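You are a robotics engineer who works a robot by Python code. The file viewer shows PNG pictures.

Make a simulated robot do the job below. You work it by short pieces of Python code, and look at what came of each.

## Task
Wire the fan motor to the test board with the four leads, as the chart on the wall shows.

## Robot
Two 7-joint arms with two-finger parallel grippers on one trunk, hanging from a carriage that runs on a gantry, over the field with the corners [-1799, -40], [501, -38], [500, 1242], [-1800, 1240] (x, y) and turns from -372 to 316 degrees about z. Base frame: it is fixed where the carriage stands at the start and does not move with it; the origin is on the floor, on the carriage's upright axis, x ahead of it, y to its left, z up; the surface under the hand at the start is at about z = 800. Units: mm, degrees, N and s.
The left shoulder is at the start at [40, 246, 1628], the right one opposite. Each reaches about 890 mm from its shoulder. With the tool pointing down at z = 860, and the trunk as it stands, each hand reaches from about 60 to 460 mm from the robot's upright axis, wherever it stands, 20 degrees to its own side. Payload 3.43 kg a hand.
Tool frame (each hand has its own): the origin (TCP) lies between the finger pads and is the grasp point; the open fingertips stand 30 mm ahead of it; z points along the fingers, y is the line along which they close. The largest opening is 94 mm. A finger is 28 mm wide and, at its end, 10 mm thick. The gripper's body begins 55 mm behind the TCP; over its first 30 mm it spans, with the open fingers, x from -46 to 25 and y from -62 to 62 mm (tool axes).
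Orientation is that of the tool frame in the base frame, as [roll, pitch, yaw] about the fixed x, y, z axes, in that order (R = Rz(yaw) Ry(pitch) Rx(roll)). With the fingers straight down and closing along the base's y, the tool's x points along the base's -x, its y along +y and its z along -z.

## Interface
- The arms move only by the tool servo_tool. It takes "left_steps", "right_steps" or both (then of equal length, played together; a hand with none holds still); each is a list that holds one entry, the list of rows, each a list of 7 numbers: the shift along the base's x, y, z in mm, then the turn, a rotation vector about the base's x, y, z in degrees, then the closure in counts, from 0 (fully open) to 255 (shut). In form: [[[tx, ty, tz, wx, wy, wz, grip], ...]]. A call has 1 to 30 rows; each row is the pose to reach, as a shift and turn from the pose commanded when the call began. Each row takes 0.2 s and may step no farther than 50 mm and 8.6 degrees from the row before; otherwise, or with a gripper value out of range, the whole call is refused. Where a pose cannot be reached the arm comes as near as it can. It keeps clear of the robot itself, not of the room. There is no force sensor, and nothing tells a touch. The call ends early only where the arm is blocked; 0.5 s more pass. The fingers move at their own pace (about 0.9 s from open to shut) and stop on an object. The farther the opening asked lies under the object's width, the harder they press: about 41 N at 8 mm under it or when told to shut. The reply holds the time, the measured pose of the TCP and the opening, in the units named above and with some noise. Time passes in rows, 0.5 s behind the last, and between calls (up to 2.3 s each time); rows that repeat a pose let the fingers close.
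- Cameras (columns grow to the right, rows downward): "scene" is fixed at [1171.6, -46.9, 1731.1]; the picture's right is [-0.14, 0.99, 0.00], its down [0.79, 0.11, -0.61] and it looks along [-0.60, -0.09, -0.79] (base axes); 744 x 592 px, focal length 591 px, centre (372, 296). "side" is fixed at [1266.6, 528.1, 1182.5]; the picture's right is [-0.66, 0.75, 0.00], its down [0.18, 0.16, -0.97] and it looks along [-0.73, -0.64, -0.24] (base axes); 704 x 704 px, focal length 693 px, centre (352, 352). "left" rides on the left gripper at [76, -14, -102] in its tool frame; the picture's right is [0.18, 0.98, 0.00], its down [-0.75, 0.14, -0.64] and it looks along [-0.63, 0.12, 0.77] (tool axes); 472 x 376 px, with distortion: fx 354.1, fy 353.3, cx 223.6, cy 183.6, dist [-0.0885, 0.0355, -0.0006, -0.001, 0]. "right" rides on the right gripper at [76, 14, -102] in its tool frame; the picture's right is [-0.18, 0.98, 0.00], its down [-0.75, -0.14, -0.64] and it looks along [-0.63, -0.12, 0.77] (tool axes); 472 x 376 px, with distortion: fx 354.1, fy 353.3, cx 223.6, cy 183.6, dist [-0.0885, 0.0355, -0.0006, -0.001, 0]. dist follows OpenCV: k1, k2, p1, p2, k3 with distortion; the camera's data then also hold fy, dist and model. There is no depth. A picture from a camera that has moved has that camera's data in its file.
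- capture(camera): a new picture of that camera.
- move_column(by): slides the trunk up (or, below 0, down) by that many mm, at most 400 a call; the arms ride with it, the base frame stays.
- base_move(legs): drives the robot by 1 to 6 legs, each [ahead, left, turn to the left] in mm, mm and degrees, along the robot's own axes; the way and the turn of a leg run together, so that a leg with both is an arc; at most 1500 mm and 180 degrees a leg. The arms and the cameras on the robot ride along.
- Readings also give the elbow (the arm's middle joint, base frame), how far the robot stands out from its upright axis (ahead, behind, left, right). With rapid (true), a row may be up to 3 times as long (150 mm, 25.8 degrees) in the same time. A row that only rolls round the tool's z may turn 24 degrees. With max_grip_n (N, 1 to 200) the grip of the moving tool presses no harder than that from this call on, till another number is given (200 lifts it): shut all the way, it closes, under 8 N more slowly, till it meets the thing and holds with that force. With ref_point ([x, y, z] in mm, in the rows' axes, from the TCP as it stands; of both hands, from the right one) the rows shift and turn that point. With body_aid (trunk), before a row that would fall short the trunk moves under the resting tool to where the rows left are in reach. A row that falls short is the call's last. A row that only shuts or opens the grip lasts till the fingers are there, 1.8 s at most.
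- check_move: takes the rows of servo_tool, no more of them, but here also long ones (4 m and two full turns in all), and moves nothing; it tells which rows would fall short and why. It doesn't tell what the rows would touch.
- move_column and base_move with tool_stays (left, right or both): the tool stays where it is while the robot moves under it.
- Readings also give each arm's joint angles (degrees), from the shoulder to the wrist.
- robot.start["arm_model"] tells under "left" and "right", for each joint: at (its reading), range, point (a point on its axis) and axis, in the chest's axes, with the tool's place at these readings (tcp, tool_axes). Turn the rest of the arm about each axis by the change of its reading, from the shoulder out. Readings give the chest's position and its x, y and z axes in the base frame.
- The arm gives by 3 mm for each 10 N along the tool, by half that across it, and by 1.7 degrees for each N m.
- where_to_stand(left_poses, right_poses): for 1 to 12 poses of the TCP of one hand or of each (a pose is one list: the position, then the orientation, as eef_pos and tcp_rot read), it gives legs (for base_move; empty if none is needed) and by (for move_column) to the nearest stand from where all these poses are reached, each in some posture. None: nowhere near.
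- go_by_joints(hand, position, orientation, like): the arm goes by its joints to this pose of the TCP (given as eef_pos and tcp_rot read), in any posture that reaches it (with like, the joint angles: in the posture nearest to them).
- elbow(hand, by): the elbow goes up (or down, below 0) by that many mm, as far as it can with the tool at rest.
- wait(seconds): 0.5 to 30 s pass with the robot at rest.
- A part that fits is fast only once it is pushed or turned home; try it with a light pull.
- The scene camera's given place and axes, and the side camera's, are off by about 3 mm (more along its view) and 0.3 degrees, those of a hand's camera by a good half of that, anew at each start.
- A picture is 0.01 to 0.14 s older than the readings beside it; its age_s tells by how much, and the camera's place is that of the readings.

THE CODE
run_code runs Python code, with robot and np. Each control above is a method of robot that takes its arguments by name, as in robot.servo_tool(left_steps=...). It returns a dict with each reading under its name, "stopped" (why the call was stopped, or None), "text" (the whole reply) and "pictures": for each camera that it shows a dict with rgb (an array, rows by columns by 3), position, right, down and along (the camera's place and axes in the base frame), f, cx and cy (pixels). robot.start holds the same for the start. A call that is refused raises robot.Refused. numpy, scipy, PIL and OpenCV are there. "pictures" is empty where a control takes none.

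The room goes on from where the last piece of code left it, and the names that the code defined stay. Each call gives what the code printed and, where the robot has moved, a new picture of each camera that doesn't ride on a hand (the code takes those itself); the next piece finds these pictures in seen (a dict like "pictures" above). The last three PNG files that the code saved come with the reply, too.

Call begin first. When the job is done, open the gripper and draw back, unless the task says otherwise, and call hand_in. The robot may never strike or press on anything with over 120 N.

Request:
begin()

```text
The code runs in /workdir/runs/start0.
clock: 0.0
left_eef_pos: [455.5, 82.1, 1111.5]
left_tcp_rot: [180.0, 0.0, -180.0]
left_grip_width: 94.0
left_joint angles: [8.5, -3.5, -20.6, 86.3, -2.6, -95.4, 23.5]
left_elbow: [117.5, 213.1, 1296.9]
right_eef_pos: [450.3, -232.0, 1152.2]
right_tcp_rot: [-180.0, 0.0, -180.0]
right_grip_width: 93.9
right_joint angles: [3.4, -1.5, 0.5, 99.4, -6.7, -102.9, 6.1]
right_elbow: [90.5, -237.7, 1292.5]
trunk travel left (down, up): [-781.0, 0.0]
robot x, y, heading: [-1.3, -0.6, -0.1]
stands out: [507.0, 94.0, 307.0, 305.0]
chest position: [0.8, -0.3, 1627.8]
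chest axes: [[1.0, 0.0, 0.0], [0.0, 1.0, 0.0], [0.0, 0.0, 1.0]]
at 0 s; pictures: scene, side
```

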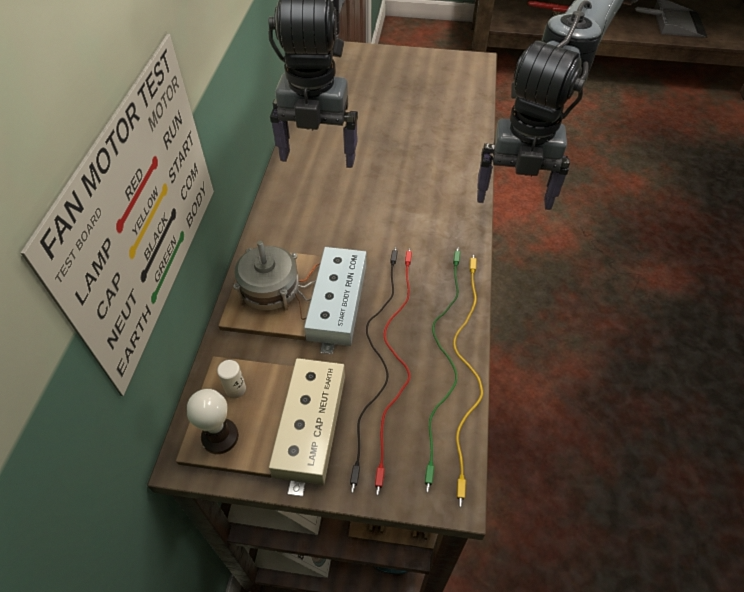

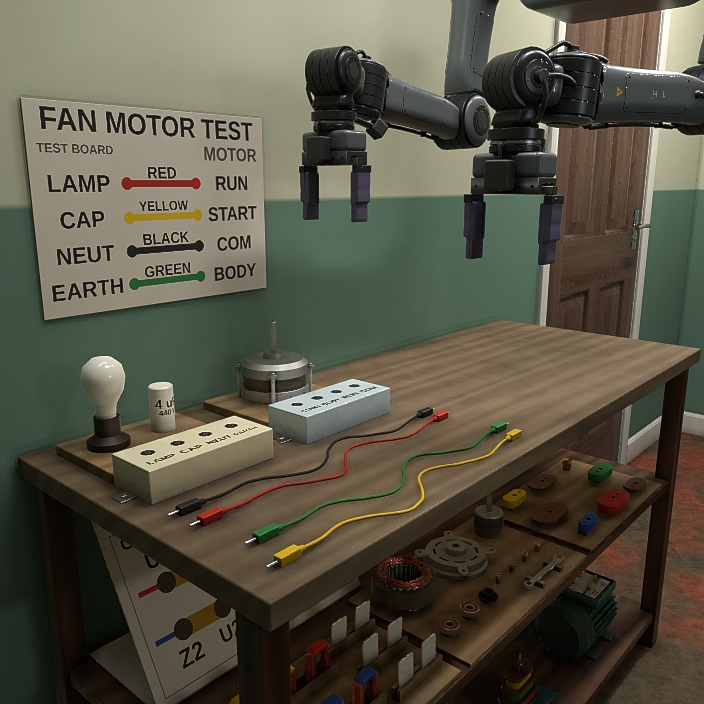

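```python
import numpy as np, cv2, json
from PIL import Image
from scipy.spatial.transform import Rotation as Rot
print(robot.start.keys())
print(robot.start['arm_model'])
print(robot.start['text'])
for k,v in robot.start['pictures'].items():
    print(k,{a:b for a,b in v.items() if a!='rgb'})
def save(name, rgb, box=None, s=1):
    im=Image.fromarray(np.asarray(rgb).astype(np.uint8))
    if box: im=im.crop(box)
    if s!=1: im=im.resize((int(im.width*s),int(im.height*s)),Image.BICUBIC)
    im.save(name)
P=robot.start['pictures']
save('a.png',P['scene']['rgb'],(160,220,510,520),3.5)
save('b.png',P['side']['rgb'],(40,300,560,600),2.5)
r=robot.capture(camera='right'); print(r.keys()); 
save('c.png',r['pictures']['right']['rgb'],None,2)
print({a:b for a,b in r['pictures']['right'].items() if a!='rgb'})
```

```text
dict_keys(['stopped', 'text', 'clock', 'left_eef_pos', 'left_tcp_rot', 'left_grip_width', 'left_joint angles', 'left_elbow', 'right_eef_pos', 'right_tcp_rot', 'right_grip_width', 'right_joint angles', 'right_elbow', 'trunk travel left (down, up)', 'robot x, y, heading', 'stands out', 'chest position', 'chest axes', 'pictures', 'arm_model'])
{'left': {'at': [8.45, -3.47, -20.61, 86.26, -2.59, -95.4, 23.47], 'range': [[-66.0, 170.0], [-23.0, 147.0], [-147.0, 147.0], [2.0, 144.0], [-84.0, 84.0], [-115.0, 115.0], [-172.0, 172.0]], 'point': [[40.0, 173.2, 0.0], [40.0, 246.2, 0.0], [54.9, 240.0, -100.3], [118.6, 214.7, -329.5], [384.6, 113.2, -334.0], [456.0, 82.2, -326.7], [456.0, 82.2, -381.7]], 'axis': [[0.0, -1.0, 0.0], [0.9891, 0.0, 0.147], [-0.1467, 0.0605, 0.9873], [-0.3565, -0.9343, 0.0043], [-0.0863, 0.0375, 0.9956], [-0.3982, -0.9173, 0.0], [0.0001, 0.0, 1.0]], 'slides': [False, False, False, False, False, False, False], 'tcp': [455.9, 82.2, -516.7], 'tool_axes':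 [[-1.0, -0.0001, 0.0001], [-0.0001, 1.0, 0.0], [-0.0001, 0.0, -1.0]]}, 'right': {'at': [3.42, -1.47, 0.49, 99.42, -6.72, -102.92, 6.14], 'range': [[-66.0, 170.0], [-23.0, 147.0], [-147.0, 147.0], [2.0, 144.0], [-84.0, 84.0], [-115.0, 115.0], [-172.0, 172.0]], 'point': [[40.0, -173.2, 0.0], [40.0, -246.2, 0.0], [46.1, -243.6, -101.4], [91.4, -237.8, -336.2], [374.3, -240.6, -303.9], [450.1, -232.5, -286.4], [450.1, -232.5, -341.4]], 'axis': [[0.0, -1.0, 0.0], [-0.9982, 0.0, -0.0596], [0.0596, 0.0256, -0.9979], [-0.0071, -0.9996, -0.0261], [0.2222, 0.0239, -0.9747], [0.1071, -0.9943, 0.0], [-0.0001, -0.0001, -1.0]], 'slides': [False, False, False, False, False, False, False], 'tcp': [450.1, -232.5, -476.4], 'tool_axes': [[-1.0, 0.0, 0.0001], [0.0, 1.0, -0.0001], [-0.0001, -0.0001, -1.0]]}}
clock: 0.0
left_eef_pos: [455.5, 82.1, 1111.5]
left_tcp_rot: [180.0, 0.0, -180.0]
left_grip_width: 94.0
left_joint angles: [8.5, -3.5, -20.6, 86.3, -2.6, -95.4, 23.5]
left_elbow: [117.5, 213.1, 1296.9]
right_eef_pos: [450.3, -232.0, 1152.2]
right_tcp_rot: [-180.0, 0.0, -180.0]
right_grip_width: 93.9
right_joint angles: [3.4, -1.5, 0.5, 99.4, -6.7, -102.9, 6.1]
right_elbow: [90.5, -237.7, 1292.5]
trunk travel left (down, up): [-781.0, 0.0]
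robot x, y, heading: [-1.3, -0.6, -0.1]
stands out: [507.0, 94.0, 307.0, 305.0]
chest position: [0.8, -0.3, 1627.8]
chest axes: [[1.0, 0.0, 0.0], [0.0, 1.0, 0.0], [0.0, 0.0, 1.0]]
scene {'position': array([1171.6,  -46.9, 1731.1]), 'right': array([-0.1423,  0.9898,  0.    ]), 'down': array([ 0.7868,  0.1131, -0.6068]), 'along': array([-0.6006, -0.0863, -0.7949]), 'f': 591.3, 'cx': 372.0, 'cy': 296.0, 'age_s': 0.104}
right {'position': array([ 373.5, -219.6, 1255.3]), 'right': array([0.1811, 0.9835, 0.0014]), 'down': array([ 0.7538, -0.1397,  0.642 ]), 'along': array([ 0.6316, -0.1151, -0.7667]), 'f': 354.1, 'cx': 223.6, 'cy': 183.6, 'fy': 353.3, 'dist': array([-0.0885,  0.0355, -0.0006, -0.001 ,  0.    ]), 'model': 'radial', 'age_s': 0.03}
left {'position': array([ 379.7,   67.6, 1213.3]), 'right': array([-1.822e-01,  9.833e-01,  4.000e-04]), 'down': array([0.7536, 0.1393, 0.6424]), 'along': array([ 0.6316,  0.1173, -0.7664]), 'f': 354.1, 'cx': 223.6, 'cy': 183.6, 'fy': 353.3, 'dist': array([-0.0885,  0.0355, -0.0006, -0.001 ,  0.    ]), 'model': 'radial', 'age_s': 0.054}
side {'position': array([1266.6,  528.1, 1182.5]), 'right': array([-0.6625,  0.749 ,  0.    ]), 'down': array([ 0.1774,  0.1569, -0.9715]), 'along': array([-0.7277, -0.6437, -0.2369]), 'f': 693.0, 'cx': 352.0, 'cy': 352.0, 'age_s': 0.068}
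dict_keys(['stopped', 'text', 'taken', 'pictures'])
{'position': array([ 373.5, -219.6, 1255.3]), 'right': array([0.1811, 0.9835, 0.0014]), 'down': array([ 0.7538, -0.1397,  0.642 ]), 'along': array([ 0.6316, -0.1151, -0.7667]), 'f': 354.1, 'cx': 223.6, 'cy': 183.6, 'fy': 353.3, 'dist': array([-0.0885,  0.0355, -0.0006, -0.001 ,  0.    ]), 'model': 'radial', 'age_s': 0.03}
at 0 s; pictures: a.png, b.png, c.png
```

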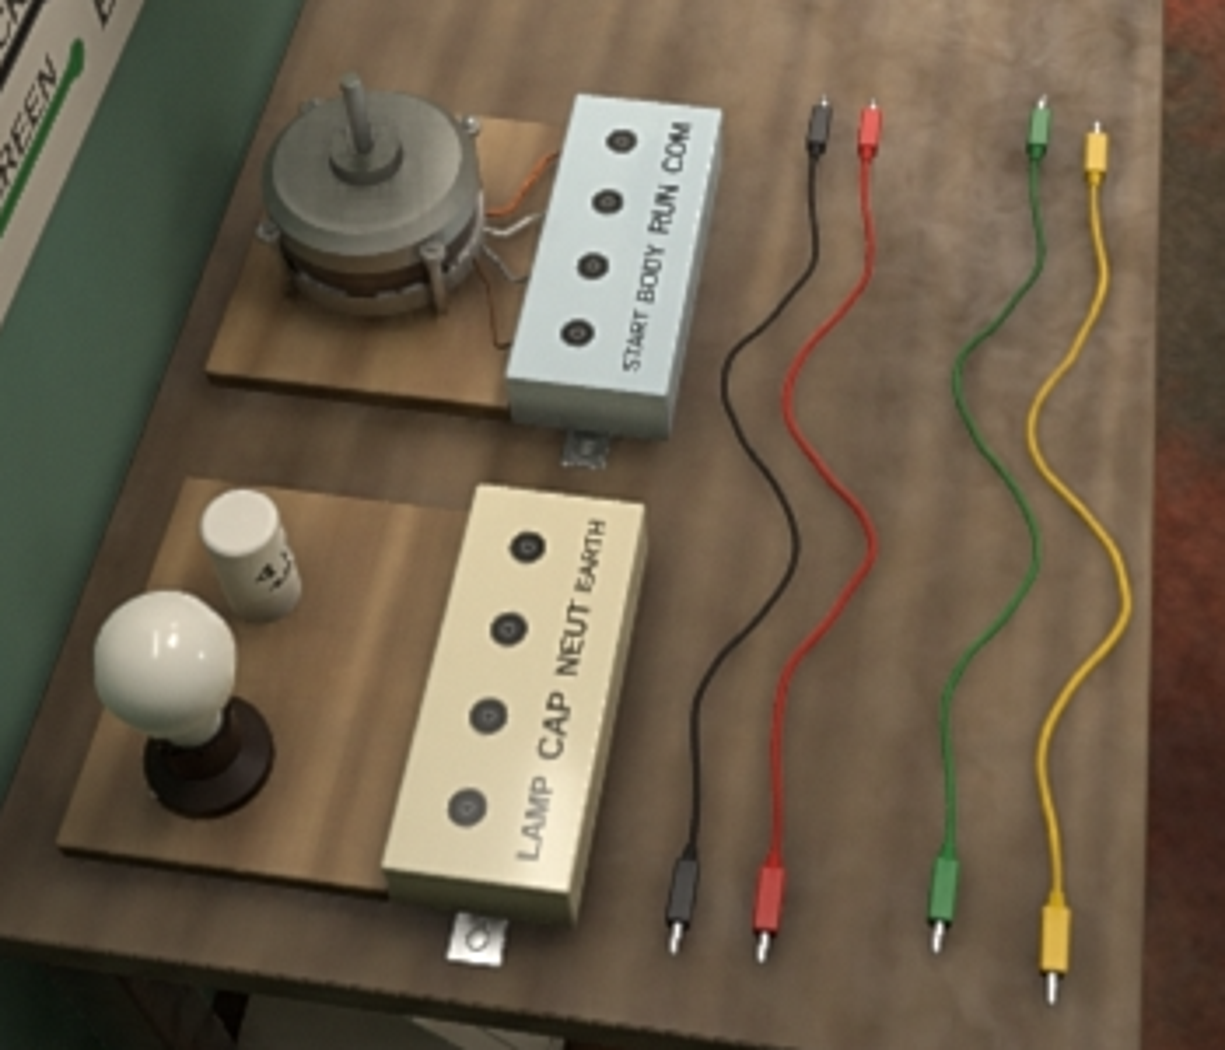

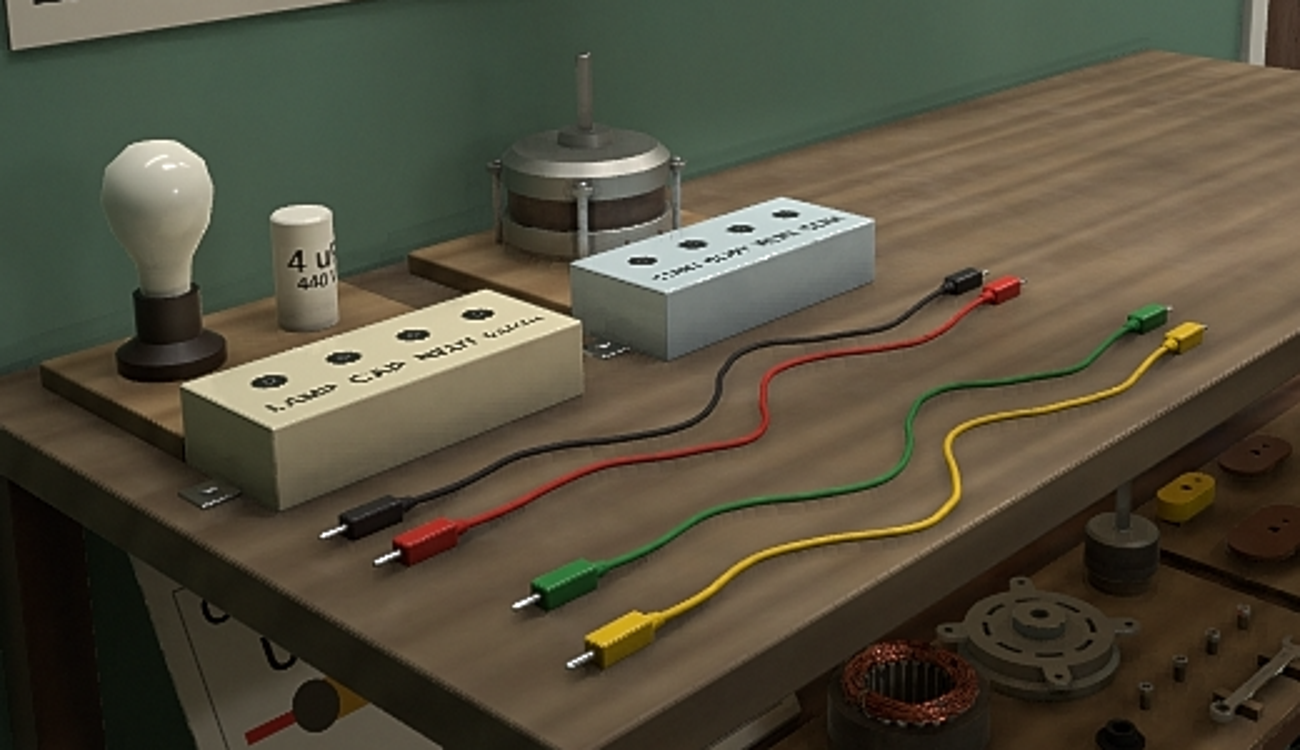

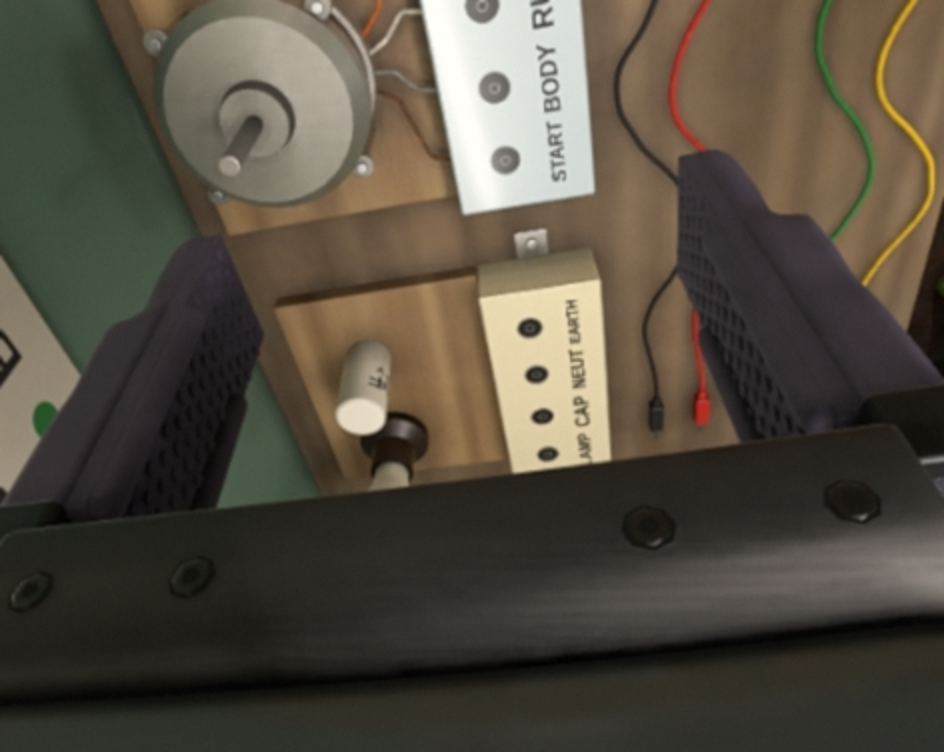

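```python
def ray(c,u,v):
    if 'dist' in c:
        K=np.array([[c['f'],0,c['cx']],[0,c['fy'],c['cy']],[0,0,1]])
        p=cv2.undistortPointsIter(np.array([[[u,v]]],float),K,np.array(c['dist']),None,None,(cv2.TERM_CRITERIA_COUNT|cv2.TERM_CRITERIA_EPS,50,1e-9))[0,0]
        x,y=p
    else:
        x,y=(u-c['cx'])/c['f'],(v-c['cy'])/c['f']
    d=np.array(c['along'])+x*np.array(c['right'])+y*np.array(c['down'])
    return np.array(c['position'],float),d/np.linalg.norm(d)
def onz(c,u,v,z):
    o,d=ray(c,u,v); return o+d*(z-o[2])/d[2]
def proj(c,p):
    p=np.atleast_2d(np.array(p,float))-c['position']
    X=np.c_[p@c['right'],p@c['down'],p@c['along']]
    x,y=X[:,0]/X[:,2],X[:,1]/X[:,2]
    if 'dist' in c:
        k1,k2,p1,p2,k3=c['dist']; r2=x*x+y*y; f=1+k1*r2+k2*r2**2+k3*r2**3
        xd=x*f+2*p1*x*y+p2*(r2+2*x*x); yd=y*f+p1*(r2+2*y*y)+2*p2*x*y
        return np.c_[xd*c['f']+c['cx'],yd*c['fy']+c['cy']].squeeze()
    return np.c_[x*c['f']+c['cx'],y*c['f']+c['cy']].squeeze()
def tri(obs):
    A=np.zeros((3,3));b=np.zeros(3);R=[]
    for c,u,v in obs:
        o,d=ray(c,u,v);M=np.eye(3)-np.outer(d,d);A+=M;b+=M@o;R.append((o,M))
    p=np.linalg.solve(A,b)
    return p,[round(float(np.linalg.norm(M@(p-o))),2) for o,M in R]
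np.set_printoptions(precision=2,suppress=True,linewidth=160)
sc,sd=P['scene'],P['side']
A=lambda u,v:(sc,160+u/3.5-.5,220+v/3.5-.5)
B=lambda u,v:(sd,40+u/2.5-.5,300+v/2.5-.5)
pts={'LAMP':((467,807),(268,382)),'CAP':((488,716),(343,357)),'NEUT':((508,629),(412,335)),'EARTH':((527,547),(478,314)),
'START':((577,332),(643,261)),'BODY':((592,266),(693,244)),'RUN':((607,202),(740,228)),'COM':((621,141),(785,213)),
'k_tip1':((675,951),(320,537)),'r_tip1':((762,961),(375,563)),'g_tip1':((937,951),(513,607)),'y_tip1':((1052,1001),(567,667)),
'k_tip2':((825,97),(988,272)),'r_tip2':((873,100),(1027,282)),'g_tip2':((1043,96),(1173,308)),'y_tip2':((1097,122),(1207,326)),
'boxc1':((570,893),(275,430)),'boxc2':((384,866),(182,384)),'boxc3':((644,504),(582,320)),'boxc4':((478,485),(483,290)),'boxb':((577,925),(279,511)),
'm1':((669,394),(667,293)),'m2':((507,378),(570,262)),'m3':((722,109),(874,219)),'m4':((577,95),(783,198)),
'bulbtop':((165,640),(158,140)),'cap':((240,521),(302,212)),'shaft':((350,78),(584,55))}
for k,(a,b) in pts.items():
    print(k,*tri([A(*a),B(*b)]))
print(onz(sc,150,487,800),onz(sc,485,535,800),onz(sc,496,55,800))
```

```text
LAMP [ 819.59 -221.61  846.51] [2.54, 2.54]
CAP [ 774.78 -221.5   846.93] [3.05, 3.05]
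NEUT [ 729.69 -221.77  846.65] [3.02, 3.02]
EARTH [ 684.26 -221.76  846.41] [3.49, 3.49]
START [ 553.67 -222.07  846.04] [3.62, 3.62]
BODY [ 509.51 -222.09  846.53] [4.02, 4.02]
RUN [ 465.1  -222.02  847.13] [4.01, 4.01]
COM [ 420.28 -222.08  847.42] [4.23, 4.23]
k_tip1 [ 857.88 -122.04  807.99] [2.03, 2.03]
r_tip1 [856.14 -82.59 807.53] [2.54, 2.54]
g_tip1 [840.54  -5.38 807.52] [2.56, 2.56]
y_tip1 [855.6   46.76 806.53] [2.08, 2.08]
k_tip2 [ 333.68 -114.57  806.95] [4.9, 4.9]
r_tip2 [330.03 -85.62 805.15] [5.23, 5.23]
g_tip2 [313.59  15.3  806.14] [4.92, 4.92]
y_tip2 [330.25  48.27 806.49] [4.88, 4.88]
boxc1 [ 850.64 -168.16  845.27] [3.25, 3.25]
boxc2 [ 851.09 -251.58  846.78] [3.03, 3.03]
boxc3 [ 652.36 -169.25  846.67] [3.51, 3.51]
boxc4 [ 653.86 -253.57  846.13] [2.63, 2.63]
boxb [ 850.63 -168.3   803.35] [2.34, 2.34]
m1 [ 585.86 -167.93  845.9 ] [3.18, 3.18]
m2 [ 588.   -252.01  847.2 ] [3.95, 3.95]
m3 [ 388.3  -169.57  846.64] [3.63, 3.63]
m4 [ 386.8  -253.81  844.72] [4.55, 4.55]
bulbtop [ 805.81 -341.18  951.48] [4.23, 4.23]
cap [ 712.67 -349.61  888.37] [3.49, 3.49]
shaft [ 486.32 -346.42  950.8 ] [3.44, 3.44]
[ 896.26 -442.85  800.  ] [894.31  86.09 800.  ] [-445.67   80.92  800.  ]
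at 0 s; pictures: none, as the robot has not moved
```

```python
r=robot.base_move(legs=[[490,340,0],[0,0,-90]])
print(r['text'])
for h in ['left','right']:
    c=robot.capture(camera=h)['pictures'][h]
    save(h+'.png',c['rgb'],None,2)
```

```text
clock: 7.1
left_eef_pos: [573.3, -120.8, 1111.2]
left_tcp_rot: [180.0, 0.0, 89.5]
left_grip_width: 94.0
left_joint angles: [8.5, -3.4, -20.7, 86.2, -2.6, -95.4, 23.5]
left_elbow: [709.6, 216.9, 1297.1]
right_eef_pos: [259.1, -110.7, 1150.5]
right_tcp_rot: [179.9, 0.1, 89.5]
right_grip_width: 93.9
right_joint angles: [3.4, -1.5, 0.5, 99.4, -6.7, -102.9, 6.1]
right_elbow: [254.1, 245.6, 1292.7]
trunk travel left (down, up): [-781.0, 0.0]
robot x, y, heading: [492.7, 335.3, -90.6]
stands out: [507.0, 94.0, 307.0, 305.0]
chest position: [494.9, 335.2, 1628.5]
chest axes: [[-0.0082, -1.0, 0.0], [1.0, -0.0082, -0.0001], [0.0001, 0.0, 1.0]]
at 7 s; pictures: scene, side, left.png, right.png
```

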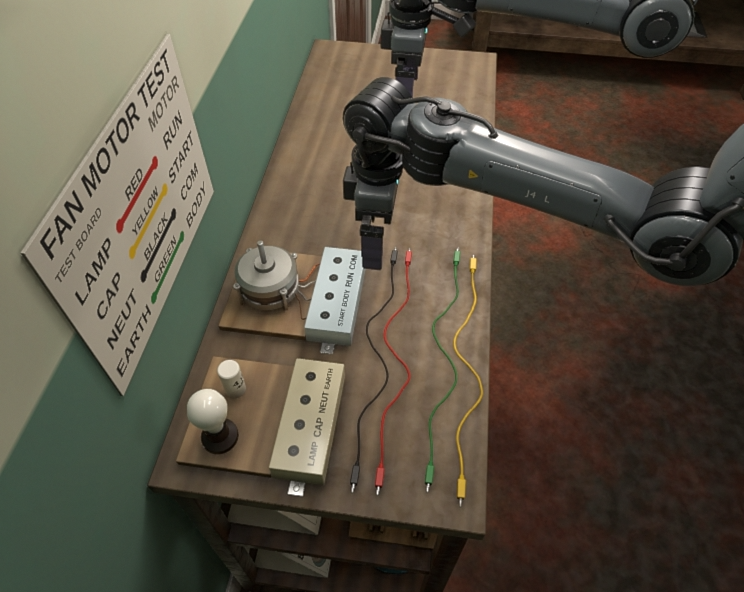

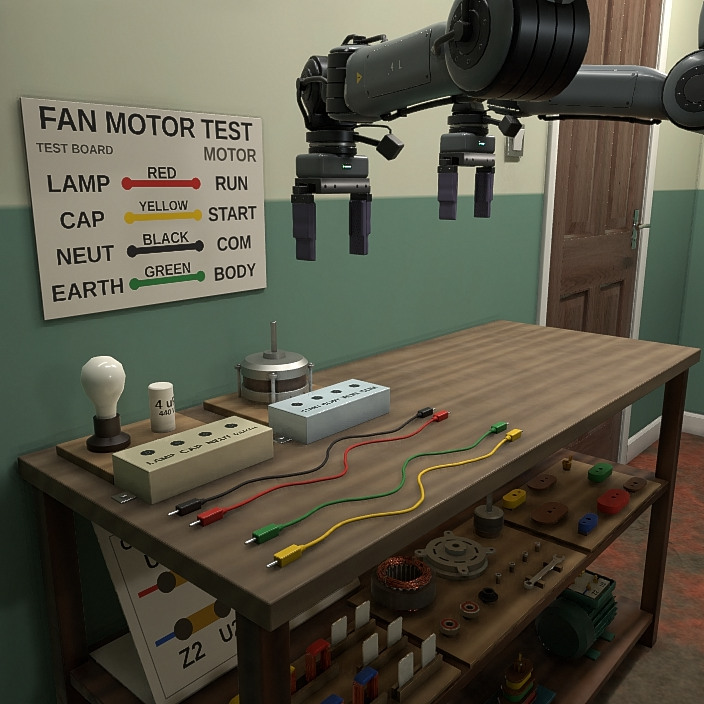

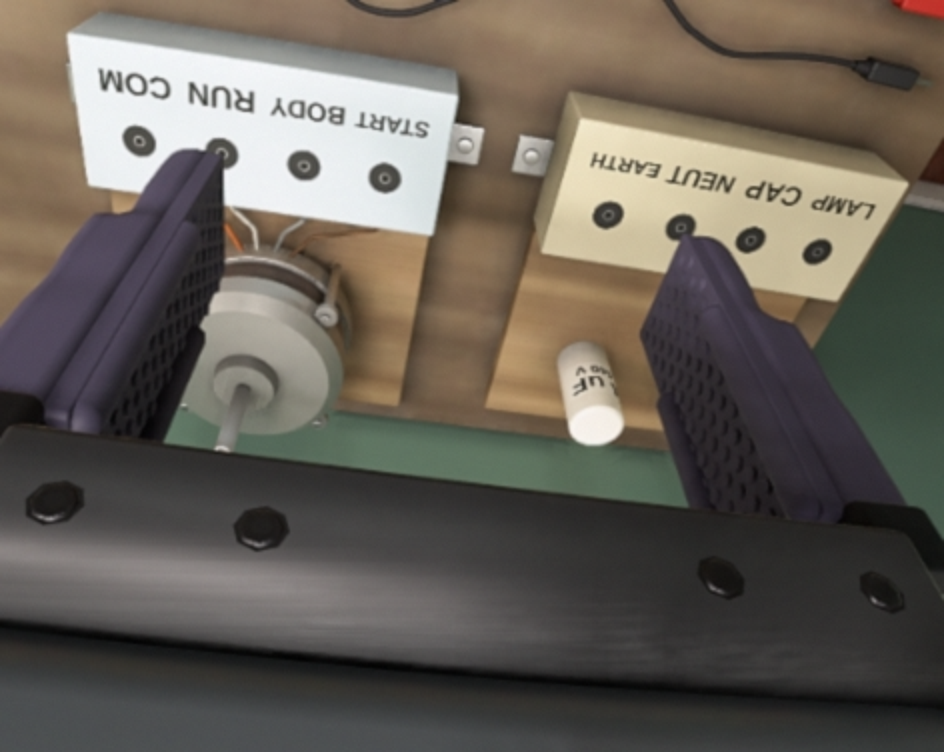

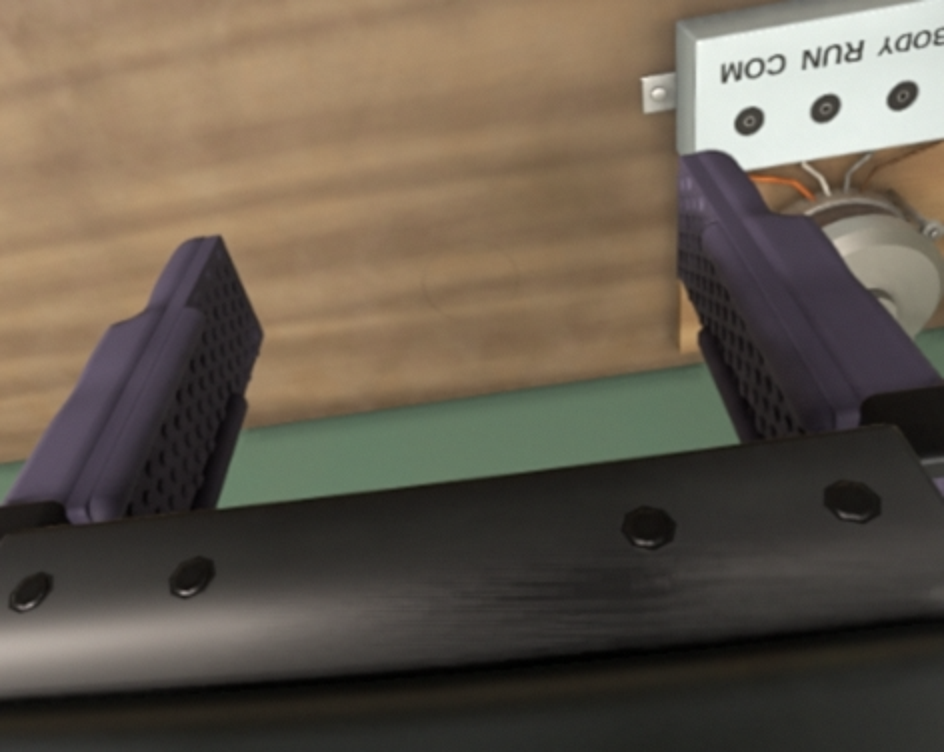

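```python
from scipy.optimize import least_squares
AM=robot.start['arm_model']
def rpy2R(r): return Rot.from_euler('xyz',r,degrees=True).as_matrix()
def R2rpy(R): return Rot.from_matrix(R).as_euler('xyz',degrees=True)
def rv(v): return Rot.from_rotvec(np.array(v,float),degrees=True).as_matrix()
def lg(R): return Rot.from_matrix(R).as_rotvec(degrees=True)
def fk(h,q,full=False):
    m=AM[h];R=np.eye(3);t=np.zeros(3);pts=[]
    for i in range(7):
        a=np.array(m['axis'][i]);a=a/np.linalg.norm(a);p=np.array(m['point'][i])
        pts.append(R@p+t)
        Ri=rv(a*(q[i]-m['at'][i]));ti=p-Ri@p
        t=R@ti+t;R=R@Ri
    out=R@np.array(m['tcp'])+t,R@np.array(m['tool_axes']).T
    return out+(np.array(pts),) if full else out
def ik(h,pos,R,chest,Rc,q0,w=0.02):
    pl=Rc.T@(np.array(pos)-chest);Rl=Rc.T@R
    rg=np.array(AM[h]['range']);mid=rg.mean(1);half=(rg[:,1]-rg[:,0])/2
    def f(q):
        p,Rq=fk(h,q)
        return np.r_[p-pl,3*lg(Rq@Rl.T),w*(q-q0),3*((q-mid)/half)**5]
    s=least_squares(f,np.clip(q0,rg[:,0]+1,rg[:,1]-1),bounds=(rg[:,0],rg[:,1]))
    return s.x,np.linalg.norm(f(s.x)[:6])
S={}
def upd(r):
    global S
    S={k:v for k,v in r.items() if k!='pictures'}
    if r.get('stopped'): print('STOPPED:',r['stopped'])
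    return r
def pose(h,r=None):
    r=r or S
    return np.array(r[h+'_eef_pos'],float),rpy2R(r[h+'_tcp_rot'])
rs=[robot.wait(seconds=0.5) for i in range(6)]
for r in rs: print(r['clock'],r['left_eef_pos'],r['left_tcp_rot'],r['right_eef_pos'],r['right_tcp_rot'],r['chest position'],r['robot x, y, heading'])
upd(r)
for i in range(4):
    c=robot.capture(camera='left'); print(c['pictures']['left']['position'],c['pictures']['left']['along'],c['taken'])
print(c['text'])
Rc=np.array(S['chest axes']).T;ch=np.array(S['chest position'])
for h in ['left','right']:
    p,R=fk(h,S[h+'_joint angles']);print(Rc@p+ch,R2rpy(Rc@R))
def Rzx(z,x):
    z=np.array(z,float);z/=np.linalg.norm(z);x=np.array(x,float);x-=z*(x@z);x/=np.linalg.norm(x)
    return np.c_[x,np.cross(z,x),z]
Rins=Rzx([0,-1,-1],[0,1,-1]);Rp1=Rzx([1,0,-1],[1,0,1]);Rp2=Rzx([-1,0,-1],[-1,0,1])
for dz in [-150,-250]:
  for h,p,R in [('left',[800,-120,832],Rp1),('left',[800,47,832],Rp1),('left',[820,-200,890],Rins),('left',[684,-200,890],Rins),('right',[385,-115,832],Rp2),('right',[385,47,832],Rp2),('right',[420,-200,890],Rins),('right',[554,-200,890],Rins)]:
    q,e=ik(h,p,R,ch+[0,0,dz],Rc,np.array(S[h+'_joint angles']));print(dz,h,p,q.round(0),round(e,1))
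```

```text
7.6 [573.8, -120.7, 1111.2] [180.0, 0.0, 89.6] [259.6, -110.9, 1150.4] [179.9, 0.1, 89.6] [495.0, 335.2, 1628.5] [492.7, 335.3, -90.5]
8.1 [573.7, -120.7, 1111.2] [180.0, 0.0, 89.6] [259.5, -110.9, 1150.5] [179.9, 0.1, 89.6] [495.0, 335.2, 1628.5] [492.7, 335.3, -90.5]
8.7 [573.7, -120.7, 1111.2] [180.0, 0.0, 89.6] [259.5, -110.8, 1150.5] [179.9, 0.1, 89.6] [495.0, 335.2, 1628.5] [492.7, 335.3, -90.5]
9.2 [573.7, -120.8, 1111.2] [180.0, 0.0, 89.6] [259.5, -110.8, 1150.5] [179.9, 0.1, 89.6] [495.0, 335.2, 1628.5] [492.7, 335.3, -90.5]
9.7 [573.7, -120.7, 1111.2] [180.0, 0.0, 89.6] [259.5, -110.8, 1150.5] [179.9, 0.1, 89.6] [495.0, 335.2, 1628.5] [492.7, 335.3, -90.5]
10.2 [573.7, -120.7, 1111.2] [180.0, 0.0, 89.6] [259.5, -110.8, 1150.5] [179.9, 0.1, 89.6] [495.0, 335.2, 1628.5] [492.7, 335.3, -90.5]
[ 559.7  -44.9 1213.3] [ 0.11 -0.63 -0.77] 
[ 559.7  -44.9 1213.3] [ 0.11 -0.63 -0.77] 
[ 559.7  -44.9 1213.3] [ 0.11 -0.63 -0.77] 
[ 559.7  -44.9 1213.3] [ 0.11 -0.63 -0.77] 
taken
[ 573.39 -121.91 1112.5 ] [-179.96    0.08   89.59]
[ 259.23 -112.96 1151.84] [179.97  -0.03  89.57]
-150 left [800, -120, 832] [ 30.  15. -60.  45. -29. -84. -18.] 0.0
-150 left [800, 47, 832] [  8.  29. -56.  79. -33. -97.  -5.] 0.0
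-150 left [820, -200, 890] [ -2.  17.  -6.  78.  -7. -29.  21.] 0.0
-150 left [684, -200, 890] [  2.  13. -27.  78.  12. -34.  22.] 0.0
-150 right [385, -115, 832] [ 36. -17. -64.  12.  -0. -80. -36.] 5.6
-150 right [385, 47, 832] [  15.    4.  -66.   61.  -22. -105.   -7.] 0.0
-150 right [420, -200, 890] [  8.   2. -39.  69.  25. -35.  18.] 0.0
-150 right [554, -200, 890] [ 24.  -7. -67.  48.  30. -42.  44.] 0.1
-250 left [800, -120, 832] [  21.   23.  -42.   74.  -31. -104.  -27.] 0.0
-250 left [800, 47, 832] [   0.   36.  -47.  102.  -17. -110.  -26.] 0.1
-250 left [820, -200, 890] [ -6.  16.   2.  97. -16. -44.  22.] 0.0
-250 left [684, -200, 890] [ -1.  16. -24.  98.  11. -50.  20.] 0.0
-250 right [385, -115, 832] [  30.   -0.  -55.   56.  -21. -109.  -24.] 0.1
-250 right [385, 47, 832] [  15.   15.  -71.   89.   -0. -115.  -27.] 22.2
-250 right [420, -200, 890] [  7.   6. -40.  89.  32. -51.  10.] 0.0
-250 right [554, -200, 890] [ 23.  -2. -65.  72.  39. -57.  29.] 0.0
at 10 s; pictures: scene, side
```

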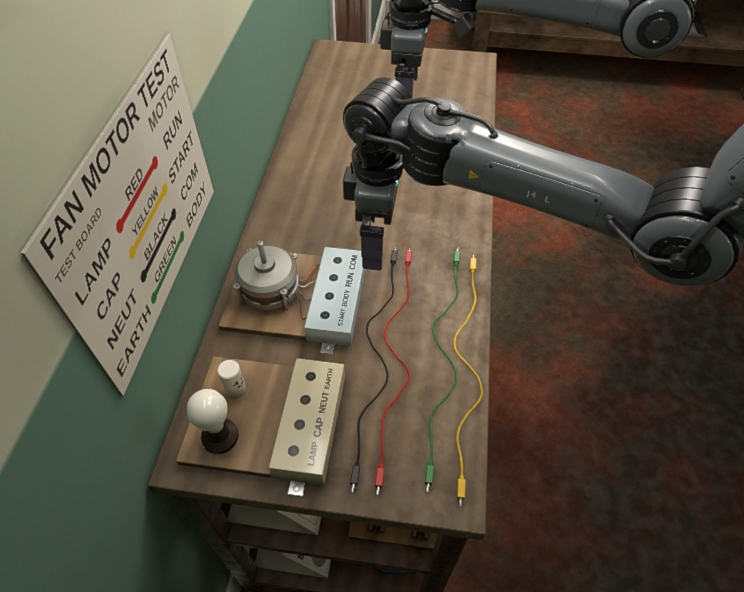

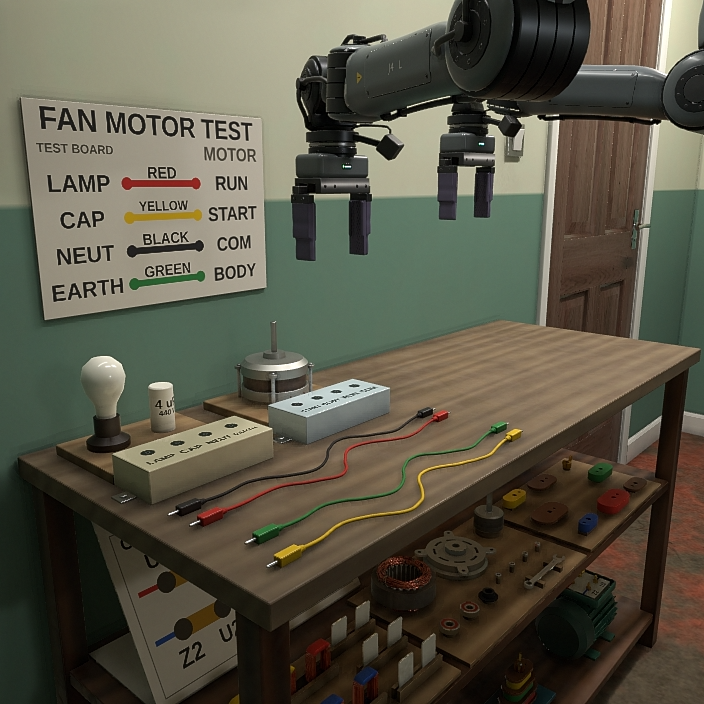

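```python
r=upd(robot.move_column(by=-130))
r=upd(robot.move_column(by=-60,tool_stays='both'))
r=upd(robot.wait(seconds=0.5))
CMD={};G={'left':0,'right':0}
def sync(h=None):
    for hh in ([h] if h else ['left','right']): CMD[hh]=pose(hh)
sync()
def mkrows(h,wps,v=30,w=6,g=None,ease=True):
    # wps: list of (pos,R); returns absolute list of poses
    p0,R0=CMD[h];out=[]
    for p,R in wps:
        p=np.array(p,float);dr=lg(R@R0.T)
        n=max(1,int(np.ceil(max(np.linalg.norm(p-p0)/v,np.linalg.norm(dr)/w))))
        for i in range(1,n+1):
            s=i/n;out.append((p0+s*(p-p0),rv(dr*s)@R0))
        p0,R0=p,R
    return out
def play(h,poses,g=None,hold=0,**kw):
    if g is not None: G[h]=g
    poses=list(poses)+[poses[-1]]*hold
    while poses:
        ch_,poses=poses[:30],poses[30:]
        p0,R0=CMD[h]
        rows=[[*map(float,p-p0),*map(float,lg(R@R0.T)),int(round(G[h]))] for p,R in ch_]
        r=upd(robot.servo_tool(**{h+'_steps':[rows]},**kw))
        CMD[h]=ch_[-1]
        pm,Rm=pose(h)
        if r.get('stopped') or np.linalg.norm(pm-CMD[h][0])>12:
            print('!! deviation',pm-CMD[h][0],r['text']);sync(h);raise RuntimeError('stopped')
    return r
def move(h,p=None,R=None,g=None,v=30,w=6,hold=0,via=(),**kw):
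    p=CMD[h][0] if p is None else np.array(p,float);R=CMD[h][1] if R is None else R
    return play(h,mkrows(h,list(via)+[(p,R)],v,w),g,hold,**kw)
def rep(h):
    pm,Rm=pose(h)
    print(h,'pos',pm,'err',pm-CMD[h][0],'rerr',lg(Rm@CMD[h][1].T),'w',S[h+'_grip_width'],'q',S[h+'_joint angles'],'chest z',S['chest position'][2])
def check(h,wps):
    p0,R0=CMD[h]
    rows=[[*map(float,np.array(p)-p0),*map(float,lg(R@R0.T)),int(G[h])] for p,R in wps]
    r=robot.check_move(**{h+'_steps':[rows]});print(r['text']);return r
SH={}
def snap(h,name=None,s=2,png=True):
    c=dict(robot.capture(camera=h)['pictures'][h])
    if h in('left','right'): c['tp'],c['tR']=pose(h);c['h']=h
    if name:
        SH[name]=c
        if png: save(name+'.png',c['rgb'],None,s)
    return c
rep('left');rep('right')
Rdown=Rzx([0,0,-1],[0,1,0])
check('left',[([750,-200,990],Rdown)])
move('left',[750,-210,990],Rdown,hold=2);rep('left');snap('left','L1')
move('left',[750,-170,940],Rins,hold=2);rep('left');snap('left','L2')
```

```text
left pos [ 573.2 -120.3  982. ] err [0. 0. 0.] rerr [0. 0. 0.] w 94.0 q [8.5, -3.4, -20.8, 86.3, -1.7, -95.5, 22.7] chest z 1498.2
right pos [ 258.6 -113.4 1021.9] err [0. 0. 0.] rerr [0. 0. 0.] w 93.9 q [3.5, -1.6, 0.7, 99.4, -7.3, -102.9, 6.5] chest z 1498.2
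every row is in reach
left pos [ 749.3 -211.2  987.7] err [-0.7 -1.2 -2.3] rerr [ 0.   0.2 -0. ] w 94.0 q [19.8, 0.5, 3.1, 73.3, -8.1, -93.3, 5.4] chest z 1498.2
left pos [ 750.4 -168.3  939.4] err [ 0.4  1.7 -0.6] rerr [-0.2  -0.21  0.11] w 94.0 q [-9.1, 5.8, -3.8, 90.6, 0.3, -36.2, 7.0] chest z 1496.1
at 17 s; pictures: scene, side, L1.png, L2.png
```

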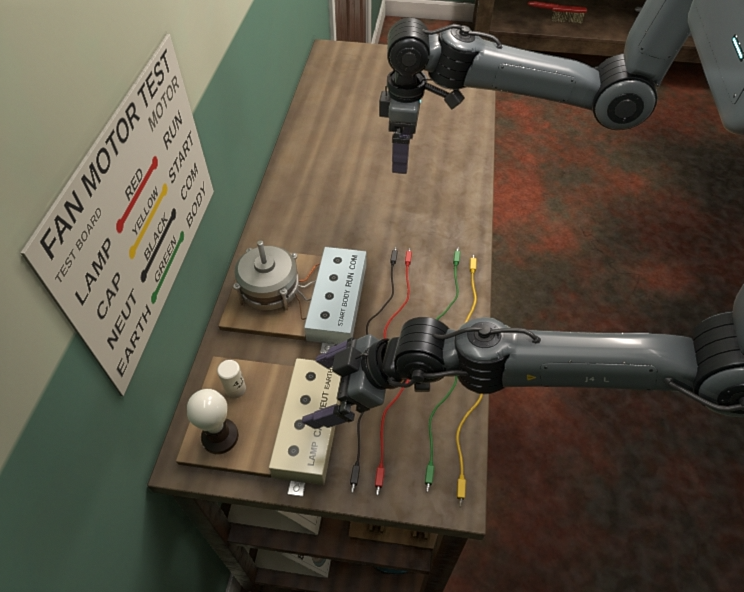

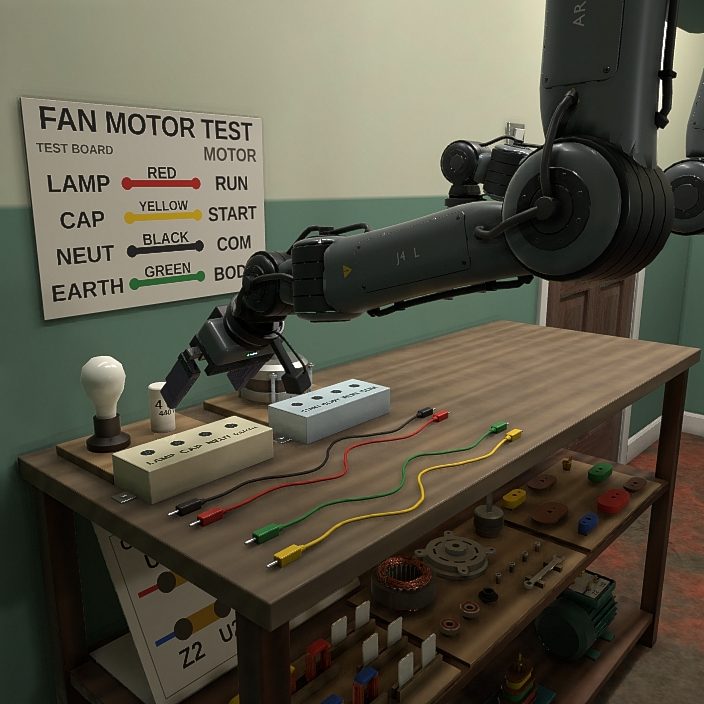

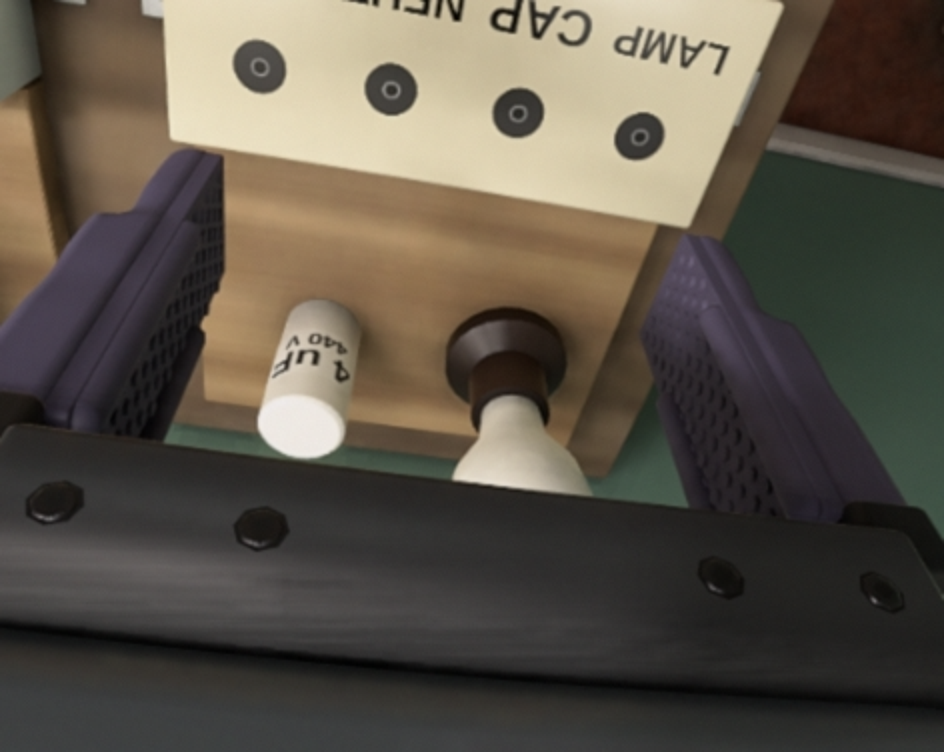

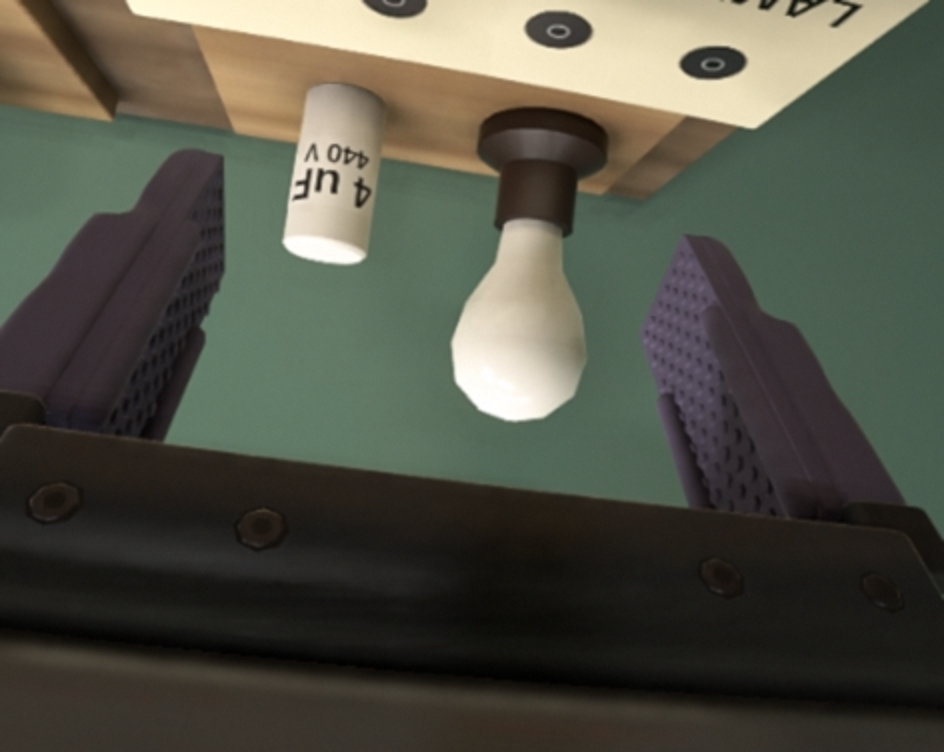

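```python
def Rview(az,tilt):
    # az: direction (deg, base) to which tool x (camera side) points when tilt=0; tilt>0 : fingers lean toward the camera side (camera on top)
    a=np.radians(az);t=np.radians(tilt);e=np.array([np.cos(a),np.sin(a),0])
    return Rzx(e*np.sin(t)+[0,0,-np.cos(t)],e*np.cos(t)+[0,0,np.sin(t)])
def look(h,target,R,d=60):
    # tcp pose such that target lies on the ray from camera through the point between the finger tips, d mm beyond
    cam=np.array([76,-14 if h=='left' else 14,-102.]);q=np.array([0,0,22.]);u=(q-cam)/np.linalg.norm(q-cam)
    return np.array(target,float)-R@(q+u*d)
views=[('L3',[752,-222,846],Rview(90,-40),70),('L4',[752,-222,846],Rview(90,25),90),('L5',[752,-222,846],Rview(0,10),100),('L6',[752,-222,846],Rview(0,45),80),
('L7',[820,-100,807],Rview(0,45),70),('L8',[820,20,807],Rview(0,45),70),('L9',[820,20,807],Rview(90,10),80),('L10',[820,-100,807],Rview(90,10),80)]
for n,t,R,d in views: print(n,look('left',t,R,d))
check('left',[(look('left',t,R,d),R) for n,t,R,d in views])
```

```text
L3 [ 745.29 -141.78  884.96]
L4 [ 743.38 -221.15  954.95]
L5 [ 784.67 -212.42  960.28]
L6 [ 717.86 -214.33  938.99]
L7 [788.18 -93.29 890.31]
L8 [788.18  26.71 890.31]
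L9 [812.33  45.37 902.75]
L10 [812.33 -74.63 902.75]
every row is in reach
at 17 s; pictures: scene, side
```

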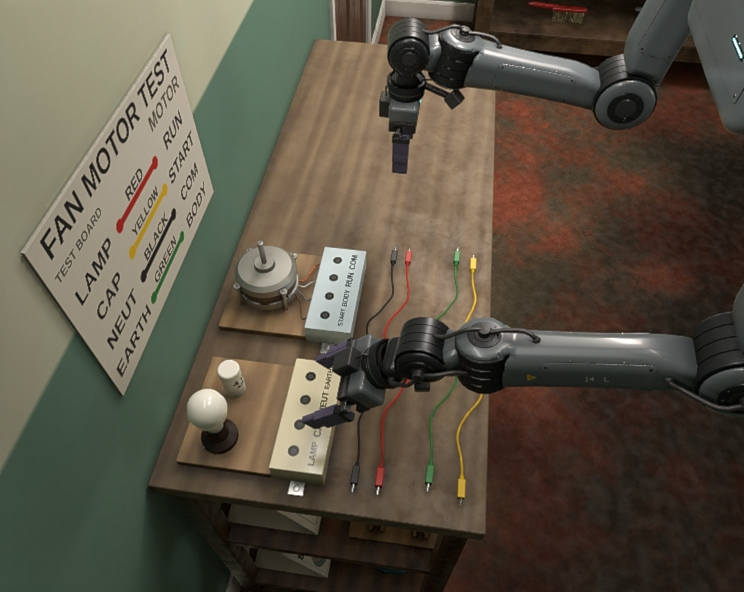

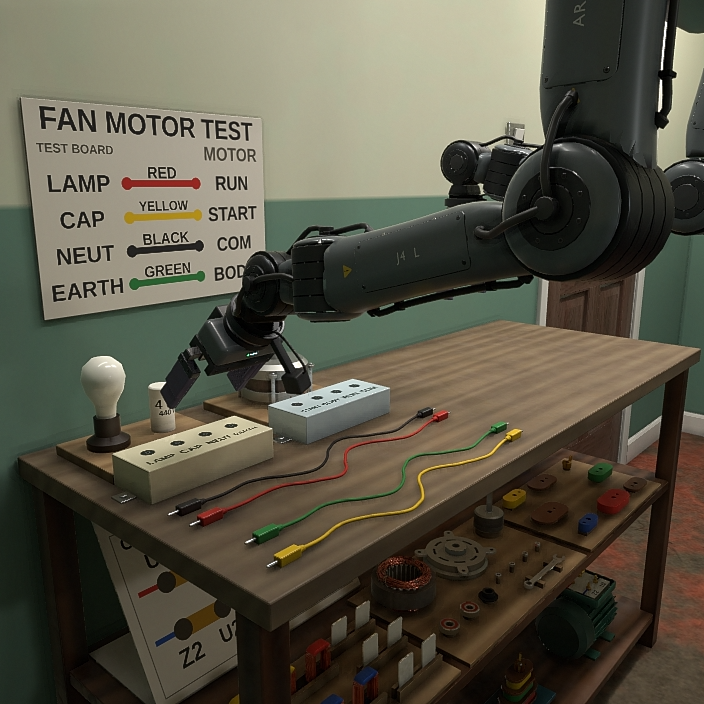

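```python
views=[('L3',[752,-222,846],Rview(90,-40),85),('L4',[745,-222,846],Rview(90,15),110),('L5',[740,-215,846],Rview(0,10),130),('L6',[752,-215,846],Rview(0,45),90),
('L7',[825,-100,807],Rview(0,45),75),('L8',[825,20,807],Rview(0,45),70),('L9',[825,20,807],Rview(80,0),80),('L10',[825,-100,807],Rview(80,0),80)]
for n,t,R,d in views:
    via=[]
    if n=='L4': via=[(CMD['left'][0]+[0,0,50],CMD['left'][1])]
    if n=='L7': via=[([790,-100,940],R)]
    move('left',look('left',t,R,d),R,hold=2,via=via);rep('left');snap('left',n,png=False)
def mont(names,fn,cols=2,s=1.6):
    ims=[Image.fromarray(SH[n]['rgb']) for n in names];w,h=ims[0].size
    M=Image.new('RGB',(w*cols,h*((len(ims)+cols-1)//cols)))
    for i,im in enumerate(ims): M.paste(im,(w*(i%cols),h*(i//cols)))
    M.resize((int(M.width*s),int(M.height*s)),Image.BICUBIC).save(fn)
mont(['L3','L4','L5','L6'],'m1.png');mont(['L7','L8','L9','L10'],'m2.png')
```

```text
left pos [ 743.8 -127.   891.4] err [-0.06  0.62  1.71] rerr [-0.1  -0.08 -0.04] w 94.0 q [-12.3, 5.3, -4.5, 87.5, 0.8, -35.0, 6.9] chest z 1496.1
left pos [ 733.4 -196.6  971.1] err [-1.06 -0.01 -1.13] rerr [-0.2 -0.  -0. ] w 94.0 q [27.0, -0.4, 1.9, 59.5, -7.1, -101.4, 6.2] chest z 1496.1
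left pos [ 783.2 -203.5  987.4] err [-0.41 -0.96 -0.66] rerr [-0.  -0.3 -0.2] w 94.0 q [23.1, 8.8, -0.5, 68.9, -49.5, -92.6, -43.2] chest z 1496.1
left pos [ 715.5 -207.4  948.6] err [-0.04 -1.02 -0.07] rerr [-0.07 -0.    0.03] w 94.0 q [39.8, 5.4, -52.0, 41.9, -27.9, -95.3, -27.1] chest z 1496.1
left pos [792.6 -93.6 895.2] err [ 0.58 -0.79  0.05] rerr [ 0.  -0.  -0.1] w 94.0 q [21.5, 21.9, -50.8, 67.2, -26.9, -97.0, -23.6] chest z 1495.9
left pos [791.8  26.4 889.8] err [-1.38 -0.31 -0.51] rerr [-0.14  0.1  -0.24] w 94.0 q [7.4, 31.5, -55.1, 87.4, -16.0, -102.1, -23.2] chest z 1495.7
left pos [826.5  61.8 895.4] err [ 1.82 -0.51 -1.49] rerr [0.02 0.1  0.2 ] w 94.0 q [-21.8, -7.9, 19.4, 104.3, -1.7, -81.1, -28.6] chest z 1495.6
left pos [825.4 -55.5 894.8] err [ 0.72  2.19 -2.09] rerr [ 0.1  -0.02  0.2 ] w 94.0 q [-4.2, -1.1, 13.9, 88.0, 0.9, -83.7, -24.3] chest z 1495.6
at 36 s; pictures: scene, side, m1.png, m2.png
```

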